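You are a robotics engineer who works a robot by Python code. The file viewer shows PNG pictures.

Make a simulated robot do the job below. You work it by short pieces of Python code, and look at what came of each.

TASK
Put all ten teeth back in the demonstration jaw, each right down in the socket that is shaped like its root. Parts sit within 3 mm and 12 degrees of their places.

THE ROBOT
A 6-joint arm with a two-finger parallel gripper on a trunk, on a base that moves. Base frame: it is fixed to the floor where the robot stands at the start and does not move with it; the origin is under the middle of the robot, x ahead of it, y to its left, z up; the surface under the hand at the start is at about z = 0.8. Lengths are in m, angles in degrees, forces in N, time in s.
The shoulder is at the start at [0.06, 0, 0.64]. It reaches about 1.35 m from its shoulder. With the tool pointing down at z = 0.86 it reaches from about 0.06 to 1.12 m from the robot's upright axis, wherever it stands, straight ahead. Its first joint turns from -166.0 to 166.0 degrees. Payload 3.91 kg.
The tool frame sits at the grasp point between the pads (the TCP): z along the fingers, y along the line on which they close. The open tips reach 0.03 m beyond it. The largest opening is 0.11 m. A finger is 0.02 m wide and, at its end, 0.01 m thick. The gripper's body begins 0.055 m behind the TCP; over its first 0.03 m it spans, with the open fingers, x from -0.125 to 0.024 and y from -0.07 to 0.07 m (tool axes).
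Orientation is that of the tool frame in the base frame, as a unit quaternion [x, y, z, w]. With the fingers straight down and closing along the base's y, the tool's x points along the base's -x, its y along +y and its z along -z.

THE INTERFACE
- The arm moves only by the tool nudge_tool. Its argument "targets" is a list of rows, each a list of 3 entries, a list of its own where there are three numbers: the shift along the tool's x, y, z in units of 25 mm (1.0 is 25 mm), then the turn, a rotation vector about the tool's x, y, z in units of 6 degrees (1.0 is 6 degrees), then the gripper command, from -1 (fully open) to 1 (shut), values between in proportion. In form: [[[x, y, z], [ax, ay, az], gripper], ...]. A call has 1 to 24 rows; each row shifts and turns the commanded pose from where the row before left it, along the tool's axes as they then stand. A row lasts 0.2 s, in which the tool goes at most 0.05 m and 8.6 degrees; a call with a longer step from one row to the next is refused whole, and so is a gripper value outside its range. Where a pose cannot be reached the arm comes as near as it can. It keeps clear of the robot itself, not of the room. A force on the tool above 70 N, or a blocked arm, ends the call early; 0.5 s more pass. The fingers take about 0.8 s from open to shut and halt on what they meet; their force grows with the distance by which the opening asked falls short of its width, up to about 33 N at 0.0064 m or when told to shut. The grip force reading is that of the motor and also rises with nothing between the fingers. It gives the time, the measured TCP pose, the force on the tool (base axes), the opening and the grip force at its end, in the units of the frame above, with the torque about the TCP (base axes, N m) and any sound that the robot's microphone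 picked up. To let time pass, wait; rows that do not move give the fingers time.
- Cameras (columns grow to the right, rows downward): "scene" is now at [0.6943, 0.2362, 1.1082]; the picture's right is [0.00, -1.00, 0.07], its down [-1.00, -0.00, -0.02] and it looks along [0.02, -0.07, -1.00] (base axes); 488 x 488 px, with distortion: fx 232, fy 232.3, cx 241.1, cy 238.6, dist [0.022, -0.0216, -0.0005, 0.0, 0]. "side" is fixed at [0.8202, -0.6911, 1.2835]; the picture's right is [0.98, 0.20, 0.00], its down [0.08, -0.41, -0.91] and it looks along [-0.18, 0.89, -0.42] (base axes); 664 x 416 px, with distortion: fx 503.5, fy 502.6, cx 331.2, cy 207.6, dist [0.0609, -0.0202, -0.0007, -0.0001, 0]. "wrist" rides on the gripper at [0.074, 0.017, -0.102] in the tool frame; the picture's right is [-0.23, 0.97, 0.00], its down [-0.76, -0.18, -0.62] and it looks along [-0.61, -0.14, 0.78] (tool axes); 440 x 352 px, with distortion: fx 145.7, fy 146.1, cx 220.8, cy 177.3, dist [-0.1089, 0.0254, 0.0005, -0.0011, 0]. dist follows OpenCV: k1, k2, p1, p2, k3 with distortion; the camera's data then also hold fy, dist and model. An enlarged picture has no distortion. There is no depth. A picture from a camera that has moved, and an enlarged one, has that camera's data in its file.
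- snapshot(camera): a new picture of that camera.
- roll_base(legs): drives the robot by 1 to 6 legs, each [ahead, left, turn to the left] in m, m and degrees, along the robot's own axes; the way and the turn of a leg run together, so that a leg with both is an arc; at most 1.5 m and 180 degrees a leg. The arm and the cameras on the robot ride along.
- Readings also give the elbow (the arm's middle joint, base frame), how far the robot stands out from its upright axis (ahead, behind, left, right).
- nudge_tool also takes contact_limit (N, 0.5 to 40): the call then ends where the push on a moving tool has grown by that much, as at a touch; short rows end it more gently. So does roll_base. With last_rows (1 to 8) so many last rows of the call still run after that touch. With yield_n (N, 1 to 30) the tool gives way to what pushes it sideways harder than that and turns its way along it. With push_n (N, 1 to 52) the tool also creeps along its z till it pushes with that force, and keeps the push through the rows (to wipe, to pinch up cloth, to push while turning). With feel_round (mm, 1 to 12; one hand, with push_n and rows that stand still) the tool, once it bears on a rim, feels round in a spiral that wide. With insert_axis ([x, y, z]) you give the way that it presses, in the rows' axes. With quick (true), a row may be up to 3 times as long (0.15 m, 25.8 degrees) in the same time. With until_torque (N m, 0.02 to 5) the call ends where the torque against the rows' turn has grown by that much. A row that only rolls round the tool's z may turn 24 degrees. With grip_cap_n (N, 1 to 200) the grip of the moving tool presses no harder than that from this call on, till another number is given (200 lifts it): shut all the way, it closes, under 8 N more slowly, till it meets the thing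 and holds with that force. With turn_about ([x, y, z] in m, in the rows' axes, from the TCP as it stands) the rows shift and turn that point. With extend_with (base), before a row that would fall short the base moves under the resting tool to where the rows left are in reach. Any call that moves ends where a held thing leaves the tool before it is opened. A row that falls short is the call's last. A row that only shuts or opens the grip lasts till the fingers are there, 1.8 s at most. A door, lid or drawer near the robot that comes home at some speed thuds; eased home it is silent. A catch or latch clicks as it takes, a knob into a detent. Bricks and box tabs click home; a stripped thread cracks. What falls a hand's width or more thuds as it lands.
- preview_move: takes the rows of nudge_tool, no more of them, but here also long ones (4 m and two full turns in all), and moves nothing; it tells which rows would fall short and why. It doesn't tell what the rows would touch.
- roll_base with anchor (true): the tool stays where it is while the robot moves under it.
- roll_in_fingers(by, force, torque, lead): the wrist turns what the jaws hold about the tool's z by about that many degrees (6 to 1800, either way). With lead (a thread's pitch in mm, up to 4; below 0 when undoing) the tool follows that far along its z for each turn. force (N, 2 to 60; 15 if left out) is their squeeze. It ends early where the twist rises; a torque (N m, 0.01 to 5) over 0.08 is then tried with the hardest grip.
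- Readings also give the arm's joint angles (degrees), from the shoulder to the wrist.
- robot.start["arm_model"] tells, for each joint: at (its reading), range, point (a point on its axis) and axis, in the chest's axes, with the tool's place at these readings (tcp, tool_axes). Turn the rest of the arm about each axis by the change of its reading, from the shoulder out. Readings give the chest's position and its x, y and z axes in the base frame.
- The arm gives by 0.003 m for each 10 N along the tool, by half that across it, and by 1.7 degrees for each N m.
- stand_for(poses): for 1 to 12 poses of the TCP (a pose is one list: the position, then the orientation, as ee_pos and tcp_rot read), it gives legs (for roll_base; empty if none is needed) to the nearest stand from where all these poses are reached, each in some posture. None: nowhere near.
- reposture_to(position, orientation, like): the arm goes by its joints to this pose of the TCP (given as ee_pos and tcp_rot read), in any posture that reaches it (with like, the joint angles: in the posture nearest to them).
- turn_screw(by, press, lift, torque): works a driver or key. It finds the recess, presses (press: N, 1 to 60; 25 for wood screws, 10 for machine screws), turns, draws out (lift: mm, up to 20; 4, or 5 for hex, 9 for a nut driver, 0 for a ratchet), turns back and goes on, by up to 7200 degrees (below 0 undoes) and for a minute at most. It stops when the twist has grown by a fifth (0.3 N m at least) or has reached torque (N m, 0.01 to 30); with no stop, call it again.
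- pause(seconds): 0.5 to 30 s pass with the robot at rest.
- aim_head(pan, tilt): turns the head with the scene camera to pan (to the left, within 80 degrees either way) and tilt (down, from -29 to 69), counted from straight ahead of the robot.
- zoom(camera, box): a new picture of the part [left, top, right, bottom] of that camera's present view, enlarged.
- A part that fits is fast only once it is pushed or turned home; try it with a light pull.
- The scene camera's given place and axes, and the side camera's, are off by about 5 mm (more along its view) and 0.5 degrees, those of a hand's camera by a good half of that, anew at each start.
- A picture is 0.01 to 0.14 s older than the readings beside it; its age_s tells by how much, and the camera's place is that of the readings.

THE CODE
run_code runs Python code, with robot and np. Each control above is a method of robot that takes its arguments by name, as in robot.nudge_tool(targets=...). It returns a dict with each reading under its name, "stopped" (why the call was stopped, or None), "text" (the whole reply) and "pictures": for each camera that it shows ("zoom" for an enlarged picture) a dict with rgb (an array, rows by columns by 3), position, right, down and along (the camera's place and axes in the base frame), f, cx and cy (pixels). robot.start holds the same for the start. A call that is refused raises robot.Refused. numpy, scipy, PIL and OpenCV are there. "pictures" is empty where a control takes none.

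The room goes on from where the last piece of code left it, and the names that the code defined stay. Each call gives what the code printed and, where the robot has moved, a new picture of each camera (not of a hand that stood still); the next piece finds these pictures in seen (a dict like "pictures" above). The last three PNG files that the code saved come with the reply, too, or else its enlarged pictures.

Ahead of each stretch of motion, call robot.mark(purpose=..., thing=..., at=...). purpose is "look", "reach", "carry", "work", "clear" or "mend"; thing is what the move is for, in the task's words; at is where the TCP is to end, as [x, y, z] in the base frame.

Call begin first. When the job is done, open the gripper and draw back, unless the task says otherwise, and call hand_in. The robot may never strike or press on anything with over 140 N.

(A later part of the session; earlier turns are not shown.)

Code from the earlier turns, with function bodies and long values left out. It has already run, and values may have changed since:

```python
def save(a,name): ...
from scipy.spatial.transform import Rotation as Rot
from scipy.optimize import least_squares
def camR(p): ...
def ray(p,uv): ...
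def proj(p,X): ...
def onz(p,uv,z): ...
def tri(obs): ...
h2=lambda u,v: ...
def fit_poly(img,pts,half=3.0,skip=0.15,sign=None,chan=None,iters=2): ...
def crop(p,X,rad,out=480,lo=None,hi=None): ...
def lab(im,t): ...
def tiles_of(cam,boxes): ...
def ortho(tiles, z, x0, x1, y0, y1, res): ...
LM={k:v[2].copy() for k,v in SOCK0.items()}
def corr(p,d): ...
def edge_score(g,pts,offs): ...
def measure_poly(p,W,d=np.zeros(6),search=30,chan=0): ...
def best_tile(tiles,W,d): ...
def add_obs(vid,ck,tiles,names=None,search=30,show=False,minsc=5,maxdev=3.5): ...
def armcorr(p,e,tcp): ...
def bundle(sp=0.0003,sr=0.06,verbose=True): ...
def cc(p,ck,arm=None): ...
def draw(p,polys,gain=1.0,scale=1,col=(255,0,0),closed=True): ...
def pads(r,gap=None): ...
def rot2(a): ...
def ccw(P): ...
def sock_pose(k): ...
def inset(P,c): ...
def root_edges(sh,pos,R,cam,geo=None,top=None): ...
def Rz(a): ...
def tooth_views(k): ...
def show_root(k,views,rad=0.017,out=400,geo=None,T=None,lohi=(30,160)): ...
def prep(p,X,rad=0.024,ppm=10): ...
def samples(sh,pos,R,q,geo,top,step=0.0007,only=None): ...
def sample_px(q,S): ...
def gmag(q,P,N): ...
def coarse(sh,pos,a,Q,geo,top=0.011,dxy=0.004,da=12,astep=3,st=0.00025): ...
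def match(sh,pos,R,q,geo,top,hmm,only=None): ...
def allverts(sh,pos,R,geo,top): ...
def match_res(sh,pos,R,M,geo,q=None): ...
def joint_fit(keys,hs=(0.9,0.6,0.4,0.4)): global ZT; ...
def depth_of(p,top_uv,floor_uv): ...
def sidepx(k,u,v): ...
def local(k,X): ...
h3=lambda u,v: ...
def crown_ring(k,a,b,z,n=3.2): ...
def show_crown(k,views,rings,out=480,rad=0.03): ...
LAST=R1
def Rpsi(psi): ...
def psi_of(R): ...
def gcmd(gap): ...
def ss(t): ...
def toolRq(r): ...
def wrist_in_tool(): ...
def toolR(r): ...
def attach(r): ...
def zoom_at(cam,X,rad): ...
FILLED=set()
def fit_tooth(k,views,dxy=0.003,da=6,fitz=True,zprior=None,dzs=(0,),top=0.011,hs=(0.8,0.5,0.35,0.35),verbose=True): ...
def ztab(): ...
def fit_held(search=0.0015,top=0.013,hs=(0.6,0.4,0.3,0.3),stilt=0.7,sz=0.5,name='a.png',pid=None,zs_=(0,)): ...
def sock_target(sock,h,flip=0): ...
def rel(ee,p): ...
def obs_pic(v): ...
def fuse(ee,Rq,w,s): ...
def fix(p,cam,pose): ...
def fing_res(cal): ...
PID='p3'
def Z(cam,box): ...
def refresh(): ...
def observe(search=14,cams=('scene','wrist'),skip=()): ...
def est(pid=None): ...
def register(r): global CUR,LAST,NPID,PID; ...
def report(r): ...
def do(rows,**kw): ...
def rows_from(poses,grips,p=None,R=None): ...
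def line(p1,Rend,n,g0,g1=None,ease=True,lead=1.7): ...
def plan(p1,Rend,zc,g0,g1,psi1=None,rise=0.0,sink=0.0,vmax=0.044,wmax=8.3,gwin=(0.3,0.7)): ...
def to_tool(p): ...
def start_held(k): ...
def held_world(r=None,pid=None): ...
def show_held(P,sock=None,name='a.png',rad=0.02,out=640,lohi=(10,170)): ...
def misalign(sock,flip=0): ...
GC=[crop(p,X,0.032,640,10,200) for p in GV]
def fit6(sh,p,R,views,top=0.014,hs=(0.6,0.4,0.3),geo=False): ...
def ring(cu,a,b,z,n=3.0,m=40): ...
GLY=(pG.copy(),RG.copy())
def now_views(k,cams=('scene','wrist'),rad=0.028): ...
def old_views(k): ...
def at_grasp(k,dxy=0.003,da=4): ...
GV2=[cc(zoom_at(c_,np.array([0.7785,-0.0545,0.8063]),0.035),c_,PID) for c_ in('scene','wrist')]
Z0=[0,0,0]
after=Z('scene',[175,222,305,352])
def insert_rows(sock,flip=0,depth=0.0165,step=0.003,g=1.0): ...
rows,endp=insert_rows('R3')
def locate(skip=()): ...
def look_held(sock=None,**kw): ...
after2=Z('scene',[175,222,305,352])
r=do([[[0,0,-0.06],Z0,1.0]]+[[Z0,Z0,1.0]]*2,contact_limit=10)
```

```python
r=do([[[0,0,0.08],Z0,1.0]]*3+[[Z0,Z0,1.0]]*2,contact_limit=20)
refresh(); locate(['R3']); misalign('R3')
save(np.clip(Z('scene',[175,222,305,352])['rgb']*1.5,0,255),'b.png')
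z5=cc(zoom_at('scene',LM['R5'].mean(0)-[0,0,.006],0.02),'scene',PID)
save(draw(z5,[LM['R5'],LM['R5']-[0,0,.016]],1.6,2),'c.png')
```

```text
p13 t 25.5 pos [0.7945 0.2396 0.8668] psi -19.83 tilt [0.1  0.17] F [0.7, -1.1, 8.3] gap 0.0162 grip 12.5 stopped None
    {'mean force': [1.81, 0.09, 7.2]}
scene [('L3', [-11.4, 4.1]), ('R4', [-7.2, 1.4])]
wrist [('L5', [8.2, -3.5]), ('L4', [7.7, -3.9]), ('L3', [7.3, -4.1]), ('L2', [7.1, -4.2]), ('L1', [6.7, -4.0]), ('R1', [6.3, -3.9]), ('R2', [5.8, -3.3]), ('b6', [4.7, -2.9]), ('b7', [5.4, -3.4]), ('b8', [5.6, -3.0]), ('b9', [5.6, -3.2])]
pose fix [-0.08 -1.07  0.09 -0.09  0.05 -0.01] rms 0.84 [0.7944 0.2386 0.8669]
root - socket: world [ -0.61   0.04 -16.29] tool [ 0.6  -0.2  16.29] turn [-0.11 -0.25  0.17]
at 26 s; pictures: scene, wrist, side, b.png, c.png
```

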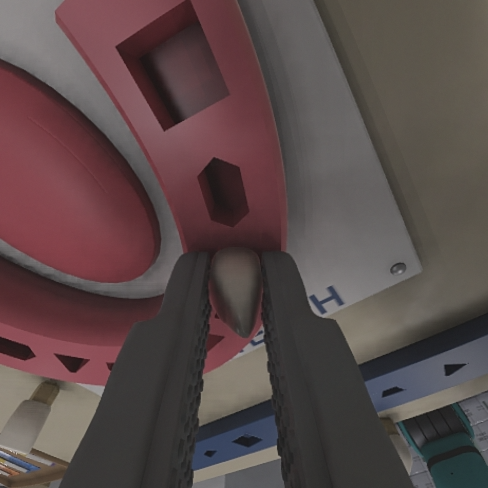

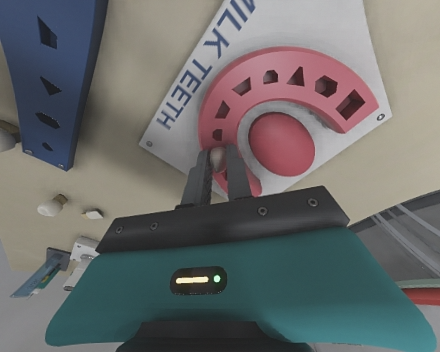

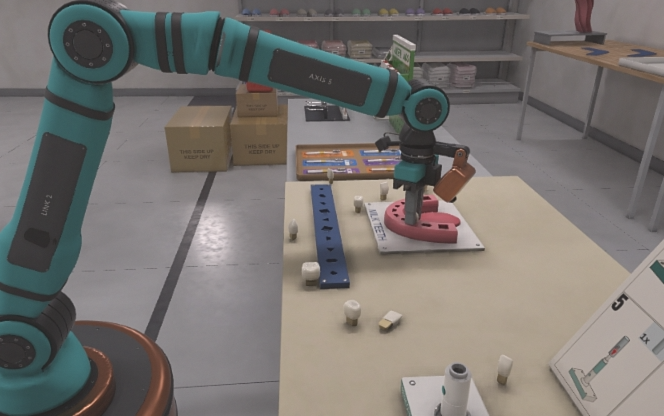

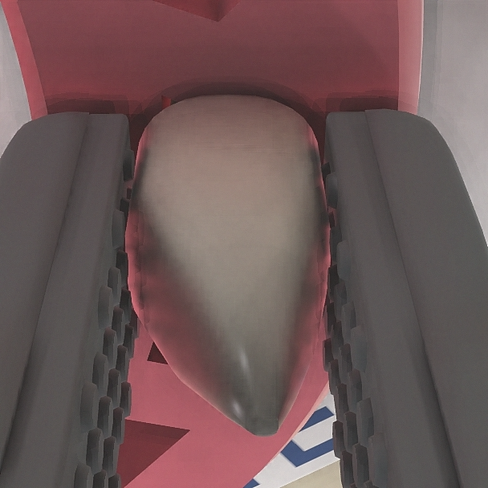

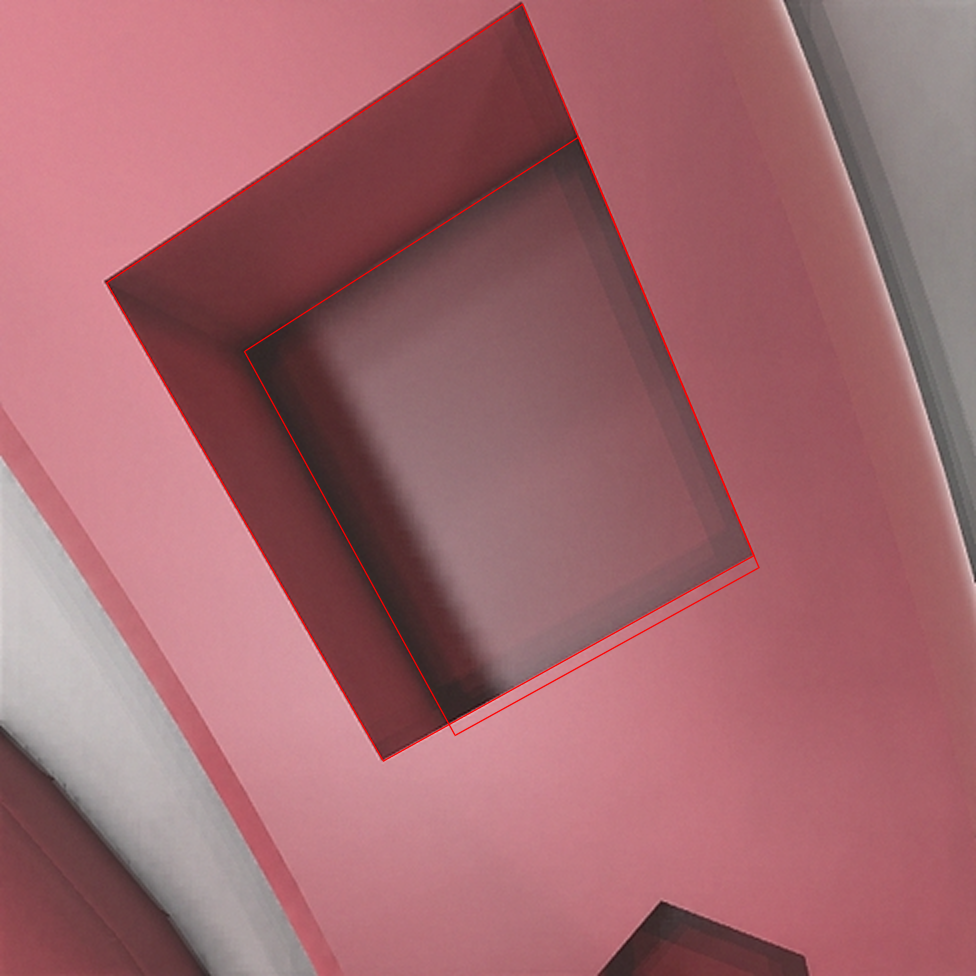

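```python
Xc=np.array([0.7785,-0.0545,0.8063])
GC2=[crop(p,Xc,0.032,640,10,200) for p in GV2]
save(np.hstack([GC[1]['rgb'],GC2[1]['rgb'],GC2[0]['rgb']]),'a.png')
```

```text
at 26 s; pictures: a.png
```

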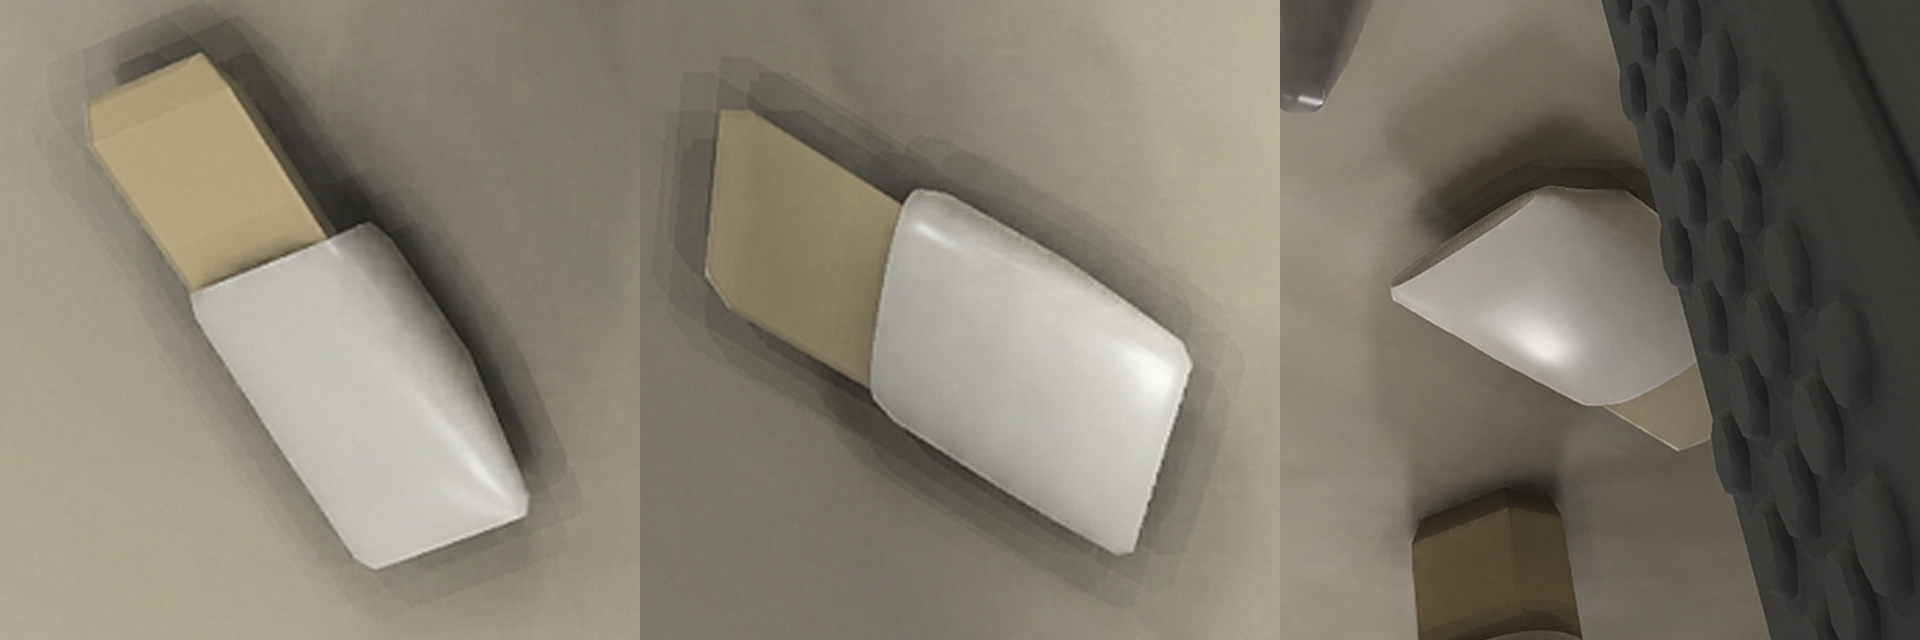

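```python
VW=[(GC[1],{'botL':(198,55),'botR':(95,108),'chL':(228,87),'chR':(91,146),'eL':(525,515),'eR':(376,568)}),
(GC2[1],{'botL':(82,111),'botR':(67,274),'chL':(112,112),'chR':(90,310),'eL':(551,366),'eR':(493,551)}),
(GC[0],{'botL':(231,508),'botR':(352,502),'chL':(227,495),'chR':(381,487),'eL':(288,156),'eR':(487,146)}),
(GC[2],{'botL':(146,400),'botR':(255,433),'chL':(149,366),'chR':(282,410),'eL':(337,171),'eR':(505,226)})]
pG,RG=GLY
def gpts(s): return {'botL':(s[0],-s[1],0),'botR':(s[0],s[1],0),'chL':(3.9,-s[2],s[3]),'chR':(3.9,s[2],s[3]),'eL':(s[4],-s[5],s[6]),'eR':(s[4],s[5],s[6])}
s0=np.array([2.3,5.8,7.5,3,2.6,9,44])
def f(x):
    R=Rot.from_rotvec(np.radians(x[3:6])).as_matrix()@RG; G=gpts(x[6:13]); out=[(x[6:13]-s0)/np.array([.5,1,1,.5,.3,2,2]),x[13:]/0.6]
    for i,(p,o) in enumerate(VW):
        for k,uv in o.items(): out.append((proj(p,(x[:3]+x[13+3*i:16+3*i]+R@np.array(G[k]))/1e3)[0]-uv)/2)
    return np.concatenate(out)
s=least_squares(f,np.r_[pG*1e3,0,0,0,s0,np.zeros(12)],loss='soft_l1'); print(np.round(s.x,2),np.sqrt(np.mean(s.fun**2)))
pG=s.x[:3]/1e3; RG=Rot.from_rotvec(np.radians(s.x[3:6])).as_matrix()@RG; GS=s.x[6:13]; print(pG,RG,np.degrees(np.arctan2(RG[1,2],RG[0,2])))
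rings=[ring(0.3,5.2,8.8,16),ring(0.3,6,9.7,18),ring(0,6.4,10.3,30),ring(2.6,1.0,10.,42.5)]
ims=[]
for i,(q,_) in enumerate(VW):
    pp=pG+s.x[13+3*i:16+3*i]/1e3
    q=dict(q); q['rgb']=draw(q,[np.array([a,b]) for _,a,b in root_edges('1',pp,RG,q['position'])],closed=False,col=(0,255,0))
    ims.append(draw(q,[x@RG.T+pp for x in rings]))
save(np.vstack([np.hstack(ims[:2]),np.hstack(ims[2:])]),'a.png')
```

```text
[770.06 -74.59 806.11   3.04   2.23  -0.85   2.52   6.2    7.71   2.91   2.6    9.19  43.36   0.29   0.11  -0.62   0.92  -0.08   0.05  -0.24   0.1    0.63
  -1.26  -0.12  -0.05] 1.266996941768005
[ 0.7701 -0.0746  0.8061] [[-0.0298  0.9108  0.4117]
 [ 0.0271 -0.411   0.9112]
 [ 0.9992  0.0383 -0.0124]] 65.686013740048
at 26 s; pictures: a.png
```

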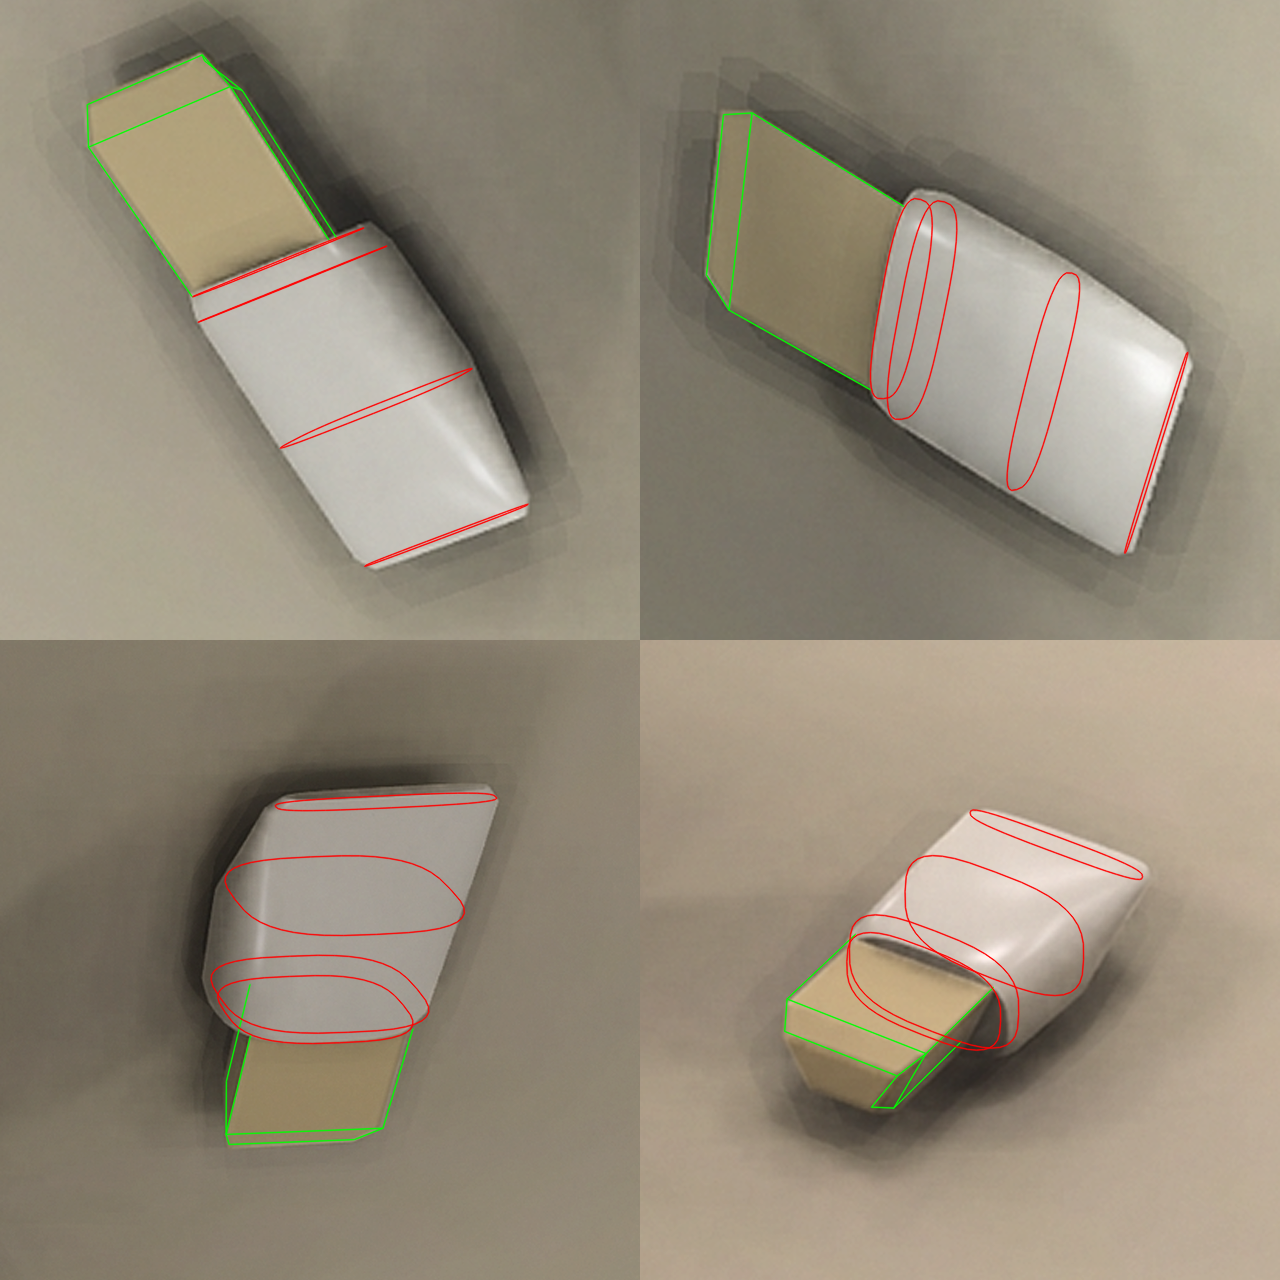

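```python
AM=robot.start['arm_model']; CH=np.array(robot.start['chest position']); CA=np.array(robot.start['chest axes']).T
def fk(qd):
    R=np.eye(3); t=np.zeros(3)
    for i in range(7):
        ax=np.array(AM['axis'][i]); 
        if np.linalg.norm(ax)<.5: continue
        Ri=Rot.from_rotvec(ax/np.linalg.norm(ax)*np.radians(qd[i]-AM['at'][i])).as_matrix(); p=np.array(AM['point'][i])
        t=t+R@(p-Ri@p); R=R@Ri
    return CH+CA@(R@np.array(AM['tcp'])+t),CA@R@np.array(AM['tool_axes']).T
def ik(p,R,q0):
    def f(q):
        a,b=fk(q); return np.r_[(a-p)*1e3,np.degrees(Rot.from_matrix(b@R.T).as_rotvec())*3,q[2]]
    s=least_squares(f,np.array(q0,float)); return np.round(s.x,1),round(float(np.abs(s.fun).max()),2)
def g_pick(th,hc=0.001,zt=0.0325):
    u=RG[:,2].copy(); u[2]=0; u/=np.linalg.norm(u); up=np.array([0,0,1.]); c,s=np.cos(np.radians(th)),np.sin(np.radians(th))
    z=-(c*up+s*u); x=c*u-s*up; R=np.c_[x,np.cross(z,x),z]
    corner=pG+RG[:,2]*zt; corner[2]=ztab()+hc
    return corner-R@np.array([0.01,0,0.03]),R
q_now=LAST['joint angles']; print(ik(*est(),q_now),q_now)
for th in (40,45,50):
    p,R=g_pick(th); qa,e=ik(p,R,[-5,20,0,90,0,70,110])
    c,a,_=sock_pose('R1'); Rh=R.T@RG; ph=R.T@(pG-p); Rw=Rz(a)@Rh.T; tp=np.r_[c,0.8332-0.016]-Rw@ph
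    print(th,p,qa,e,'|',tp,ik(tp,Rw,[-15,10,0,110,0,20,160]))
```

```text
(array([-18. ,  18.8,   0. ,  88.1,   0.1,  73.1,  37.8]), 0.0) [-18.1, 18.4, 0.0, 88.3, 0.0, 73.0, 37.9]
40 [ 0.7882 -0.0344  0.8297] [ -6.2  22.5   0.   91.8 -33.6  89.  128.3] 0.0 | [0.7403 0.2521 0.861 ] (array([-16.7,   3. ,  -0. , 117.6,  52.7,  16.1, 117.7]), 0.0)
45 [ 0.7893 -0.0321  0.8285] [ -7.2  23.7   0.   91.5 -37.1  91.9 129.5] 0.0 | [0.7412 0.2527 0.8636] (array([-17.1,   3.5,   0. , 115.2,  35.2,  20.2, 135. ]), 0.0)
50 [ 0.7903 -0.0299  0.8272] [ -8.1  24.9  -0.   91.2 -40.5  94.9 130.5] 0.0 | [0.7423 0.2535 0.866 ] (array([-17.5,   4.2,   0. , 112.7,  24.4,  25.5, 145.6]), 0.0)
at 26 s; pictures: none, as the robot has not moved
```

```python
def release(gap,unload):
    t,R=est(); up=R.T@np.array([0,0,unload])/0.025
    return [[up.tolist(),Z0,1.0],[Z0,Z0,gcmd(gap)]]
pk,Rk=g_pick(45); hov=pk+[0,0,0.014]
rows,poses=plan(hov,Rk,0.908,gcmd(0.026),gcmd(0.042),rise=0.036,sink=0.012)
print(len(rows)); print(np.array([np.r_[p,psi_of(R),np.degrees(np.arccos(-R[2,2]))] for p,R in poses]))
print(robot.preview_move(targets=rows)['text'])
```

```text
18
[[   0.7944    0.2386    0.8803  -19.843     0.0991]
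 [   0.7944    0.2386    0.9021  -19.843     0.0991]
 [   0.7943    0.234     0.908   -21.439     0.7926]
 [   0.794     0.2191    0.908   -26.6323    3.2596]
 [   0.7936    0.1976    0.908   -34.157     6.8398]
 [   0.7932    0.1759    0.908   -41.7272   10.4425]
 [   0.7928    0.1542    0.908   -49.2971   14.0452]
 [   0.7924    0.1325    0.908   -56.8665   17.6481]
 [   0.792     0.1109    0.908   -64.4354   21.2509]
 [   0.7916    0.0892    0.908   -72.0039   24.8538]
 [   0.7912    0.0675    0.908   -79.5719   28.4566]
 [   0.7907    0.0458    0.908   -87.1394   32.0595]
 [   0.7903    0.0241    0.908   -94.7063   35.6624]
 [   0.7899    0.0024    0.9021 -102.2725   39.2652]
 [   0.7895   -0.0182    0.886  -109.4589   42.6876]
 [   0.7893   -0.03      0.8662 -113.5715   44.6463]
 [   0.7893   -0.0321    0.8496 -114.314    45.    ]
 [   0.7893   -0.0321    0.8425 -114.314    45.    ]]
every row is in reach
at 26 s; pictures: scene, wrist, side
```

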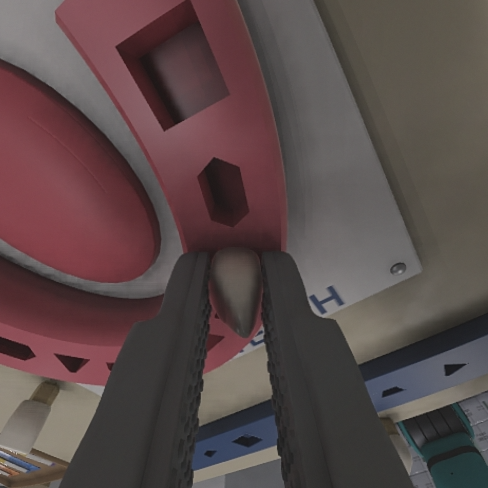

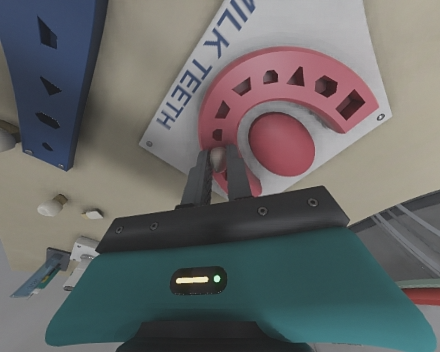

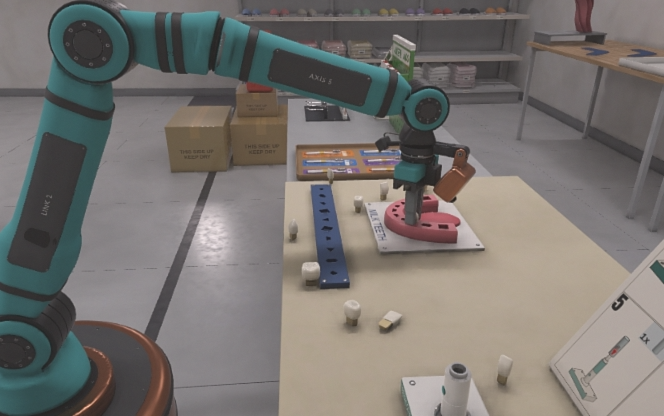

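```python
def clear(sock,gap,unload,thing,rise=0.04):
    t,R=est(); up=R.T@np.array([0,0,1.])/0.025
    rows=release(gap,unload)+[[(up*rise*d).tolist(),Z0,gcmd(gap)] for d in np.diff(ss(np.linspace(0,1,4)))]
    robot.mark(purpose='clear',thing=thing,at=(t+[0,0,rise]).tolist())
    r=do(rows); FILLED.add(sock); refresh(); locate(); return r
r=clear('R3',0.026,0.0038,'canine (triangular root)')
def check(sock,name='a.png',sh=None):
    c,a,_=sock_pose(sock); X=np.r_[c,LM[sock][0,2]+0.012]; ims=[]
    for c_ in('scene','wrist','side'):
        p=zoom_at(c_,X,0.03)
        if p is not None: ims.append(draw(crop(cc(p,c_,PID if c_!='side' else None),X,0.03,600,10,200),[LM[sock]],col=(0,200,255)))
    save(np.hstack(ims),name)
check('R3')
```

```text
p14 t 27.2 pos [0.7937 0.238  0.9062] psi -19.81 tilt [-0.45  0.2 ] F [0.2, -0.4, 1.0] gap 0.0253 grip 0.0 stopped None
scene [('L4', [-5.3, 1.8]), ('L3', [-5.3, 1.7]), ('R1', [-5.1, 1.9]), ('R4', [-4.9, 2.1]), ('R5', [-5.7, 2.9]), ('b3', [-4.4, 2.1]), ('b4', [-4.6, 2.3])]
wrist [('L5', [3.5, -4.2]), ('L4', [3.5, -4.4]), ('L3', [3.4, -4.2]), ('L2', [3.4, -4.4]), ('L1', [3.3, -4.3]), ('R1', [3.4, -4.1]), ('R2', [3.3, -4.0]), ('b6', [2.8, -3.6]), ('b7', [2.6, -3.4]), ('b8', [2.5, -2.7]), ('b9', [2.7, -2.7])]
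pose fix [ 0.25 -0.95  0.38  0.02  0.03 -0.02] rms 0.66 [0.7939 0.237  0.9066]
at 27 s; pictures: scene, wrist, side, a.png
```

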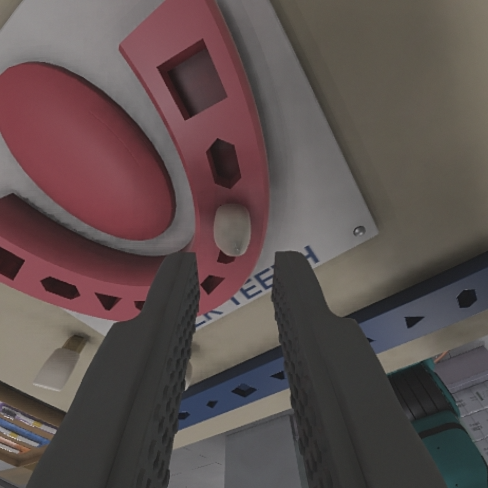

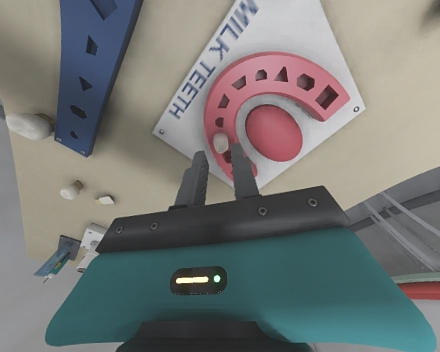

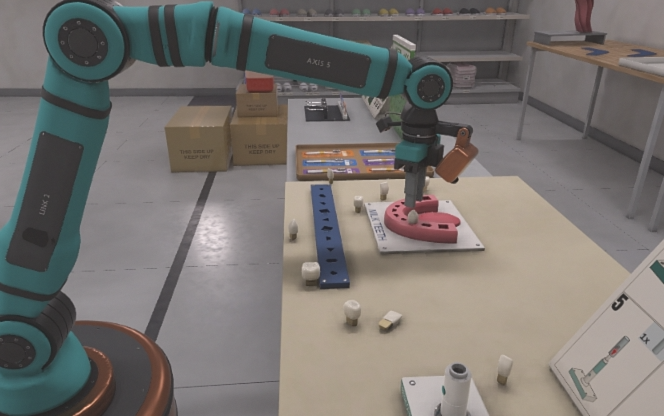

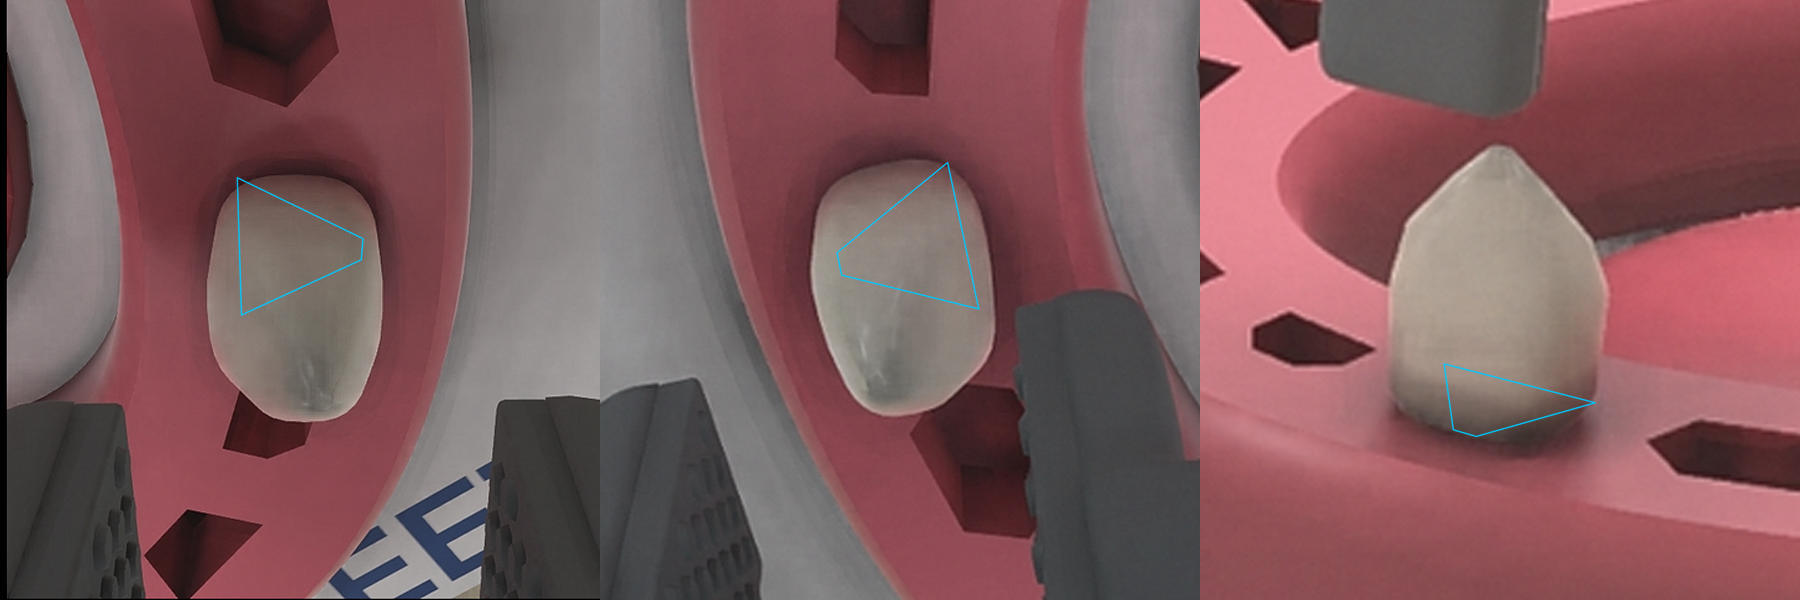

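```python
rows,poses=plan(hov,Rk,0.908,gcmd(0.026),gcmd(0.040),rise=0,sink=0.012)
robot.mark(purpose='mend',thing='fallen central incisor',at=pk.tolist())
r=do(rows); print(hov); print(r['joint angles'])
refresh()
def tooth_lines(q,p,R,sh='1',rg=None):
    q=dict(q); q['rgb']=draw(q,[np.array([a,b]) for _,a,b in root_edges(sh,p,R,q['position'])],closed=False,col=(0,255,0))
    return draw(q,[x@R.T+p for x in (rg or rings)])
def pads_now(gap=None):
    t,R=est(); g=(LAST['finger_gap'] if gap is None else gap)/2
    return [t+np.array([[-.01,s*g,0],[-.01,s*g,.03],[.01,s*g,.03],[.01,s*g,0]])@R.T for s in(1,-1)]
def showG(p,R,name='a.png',rad=0.034):
    X=p+R[:,2]*0.022; ims=[]; Q=[]
    for c_ in('scene','wrist','side'):
        q=crop(cc(zoom_at(c_,X,rad),c_,PID if c_!='side' else None),X,rad,640,10,200); Q.append(dict(q))
        q['rgb']=tooth_lines(q,p,R); ims.append(draw(q,pads_now(),col=(255,255,0)))
    save(np.hstack(ims),name); return Q
GQ=showG(pG,RG)
```

```text
p15 t 31.0 pos [ 0.7902 -0.0305  0.843 ] psi -114.63 tilt [-16.39 -37.02] F [0.5, 0.1, 0.2] gap 0.04 grip 0.1 stopped None
[ 0.7893 -0.0321  0.8425]
[-7.4, 22.6, 0.0, 90.9, -37.2, 92.9, 129.0]
at 31 s; pictures: scene, wrist, side, a.png
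```

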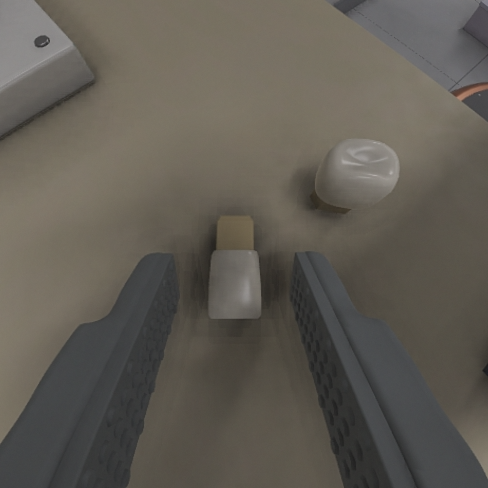

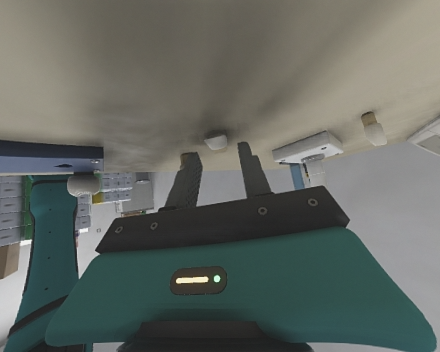

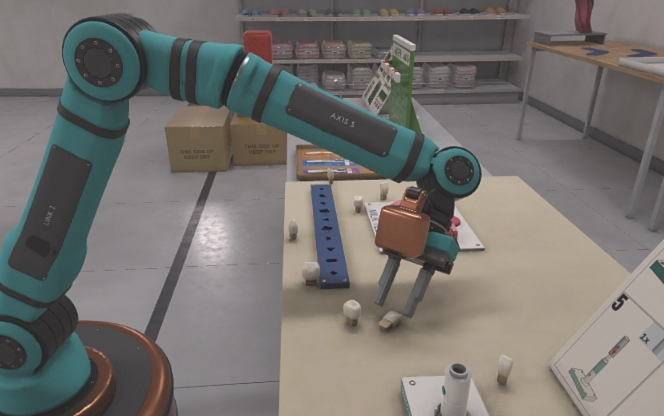

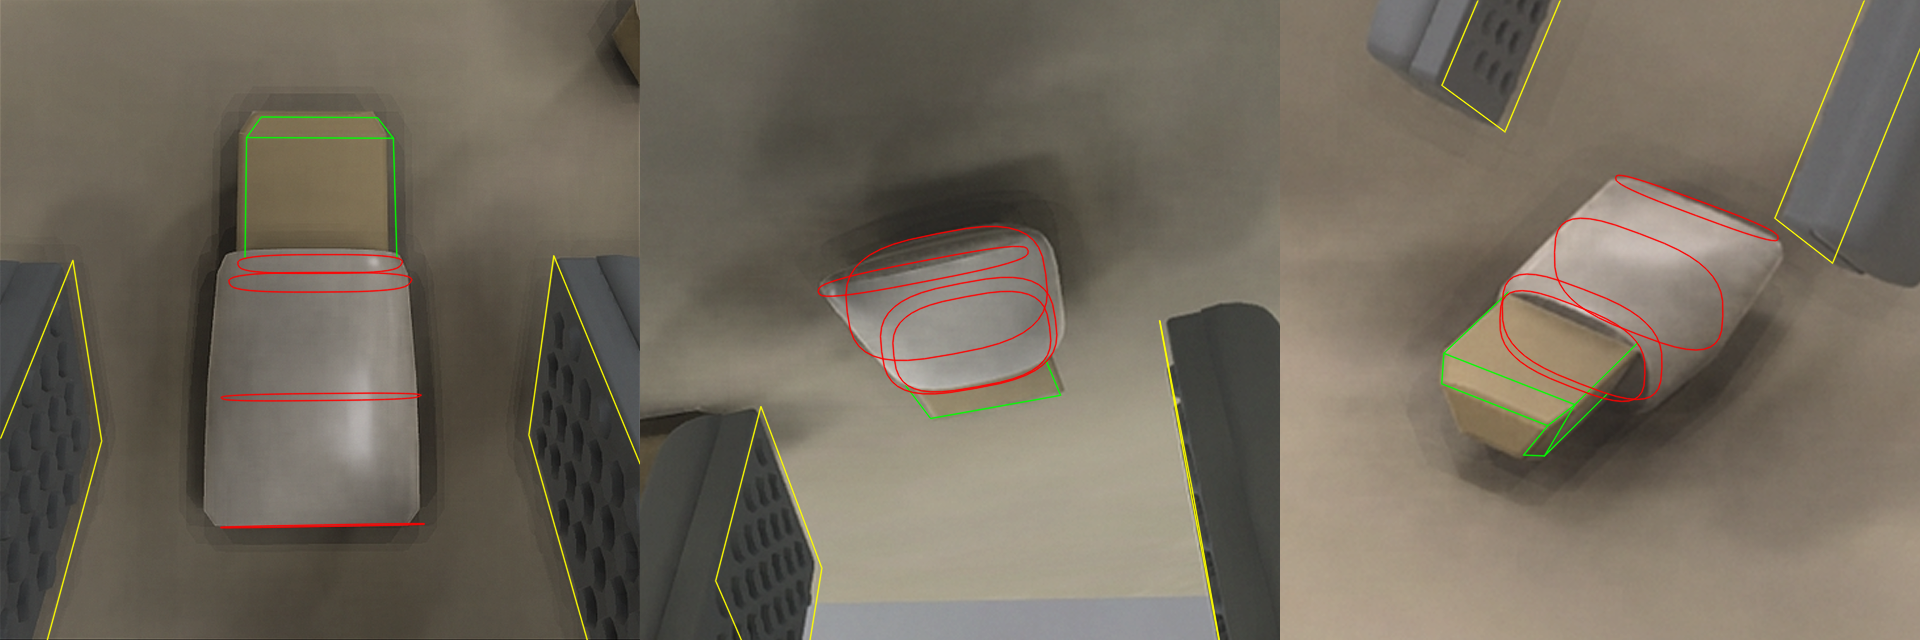

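```python
t_,R_=est(); pG=pG+R_[:,1]*0.0008-RG[:,2]*0.0005
pk,Rk=g_pick(45,hc=0.0008)
r=do(line(pk,Rk,5,gcmd(0.040),gcmd(0.030)),contact_limit=3); print(pk)
refresh(); GQ=showG(pG,RG)
```

```text
p16 t 32.8 pos [ 0.7893 -0.0326  0.8285] psi -114.41 tilt [-16.53 -37.04] F [0.1, -0.6, -0.3] gap 0.0302 grip 0.0 stopped None
[ 0.7898 -0.0329  0.8283]
at 33 s; pictures: scene, wrist, side, a.png
```

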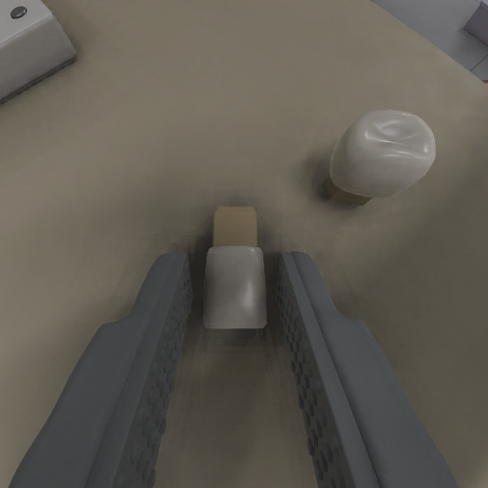

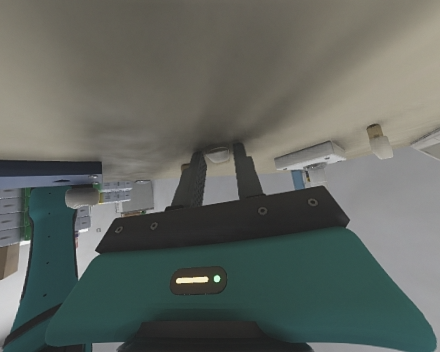

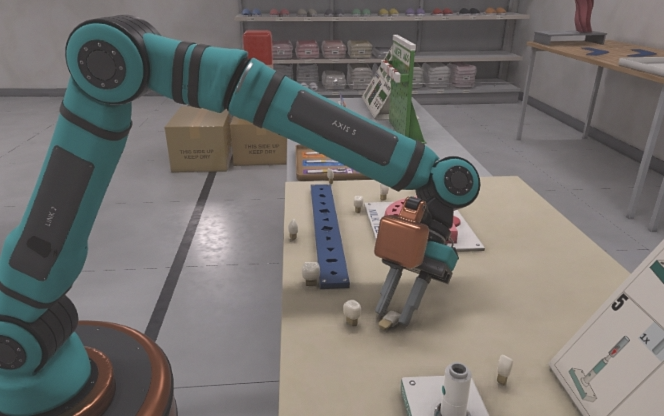

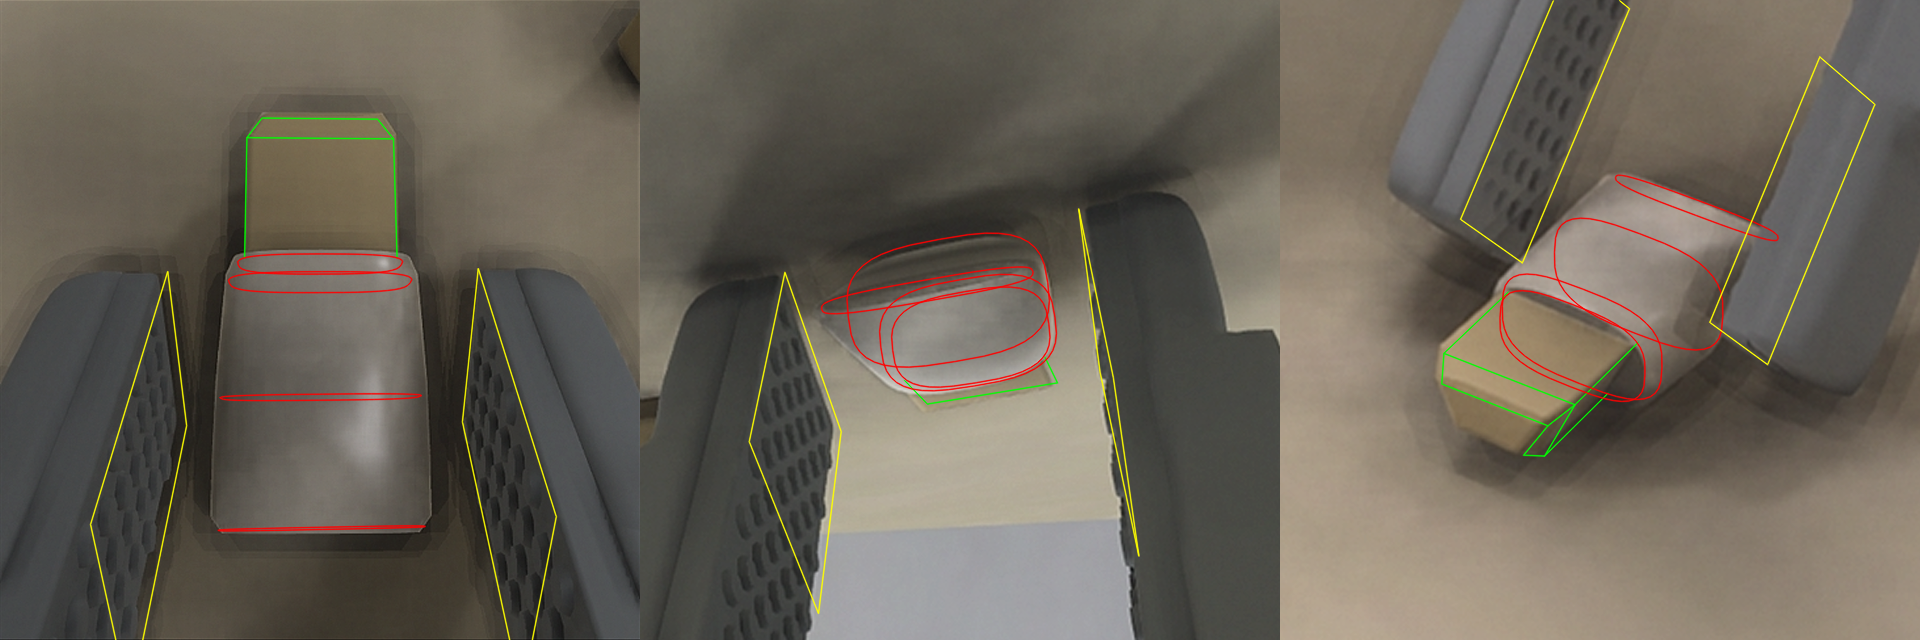

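```python
t_,R_=est(); up=(R_.T@np.array([0,0,1.])/0.025)
r=do([[Z0,Z0,gcmd(0.026)],[Z0,Z0,1.0],[Z0,Z0,1.0]],grip_cap_n=14)
before=Z('scene',[170,200,300,330])
r=do([[(up*0.002).tolist(),Z0,1.0]]*2+[[Z0,Z0,1.0]]*3)
after=Z('scene',[170,200,300,330])
save(np.clip(np.hstack([before['rgb'],after['rgb'],np.abs(before['rgb'].astype(float)-after['rgb'])*3])*1.5,0,255),'b.png')
refresh(); GQ=showG(pG+[0,0,0.004],RG)
save(np.hstack([q['rgb'] for q in GQ]),'c.png')
```

```text
p17 t 34.0 pos [ 0.7894 -0.0327  0.8282] psi -114.29 tilt [-16.53 -36.86] F [0.8, 0.1, 0.9] gap 0.0208 grip 12.5 stopped None
    {'mean force': [-0.11, 0.02, 0.65]}
p18 t 35.1 pos [ 0.7895 -0.0328  0.8316] psi -114.25 tilt [-16.56 -36.86] F [0.8, 0.5, 0.5] gap 0.0208 grip 12.6 stopped None
    {'mean force': [0.11, -0.21, 0.26]}
at 35 s; pictures: scene, wrist, side, b.png, a.png, c.png
```

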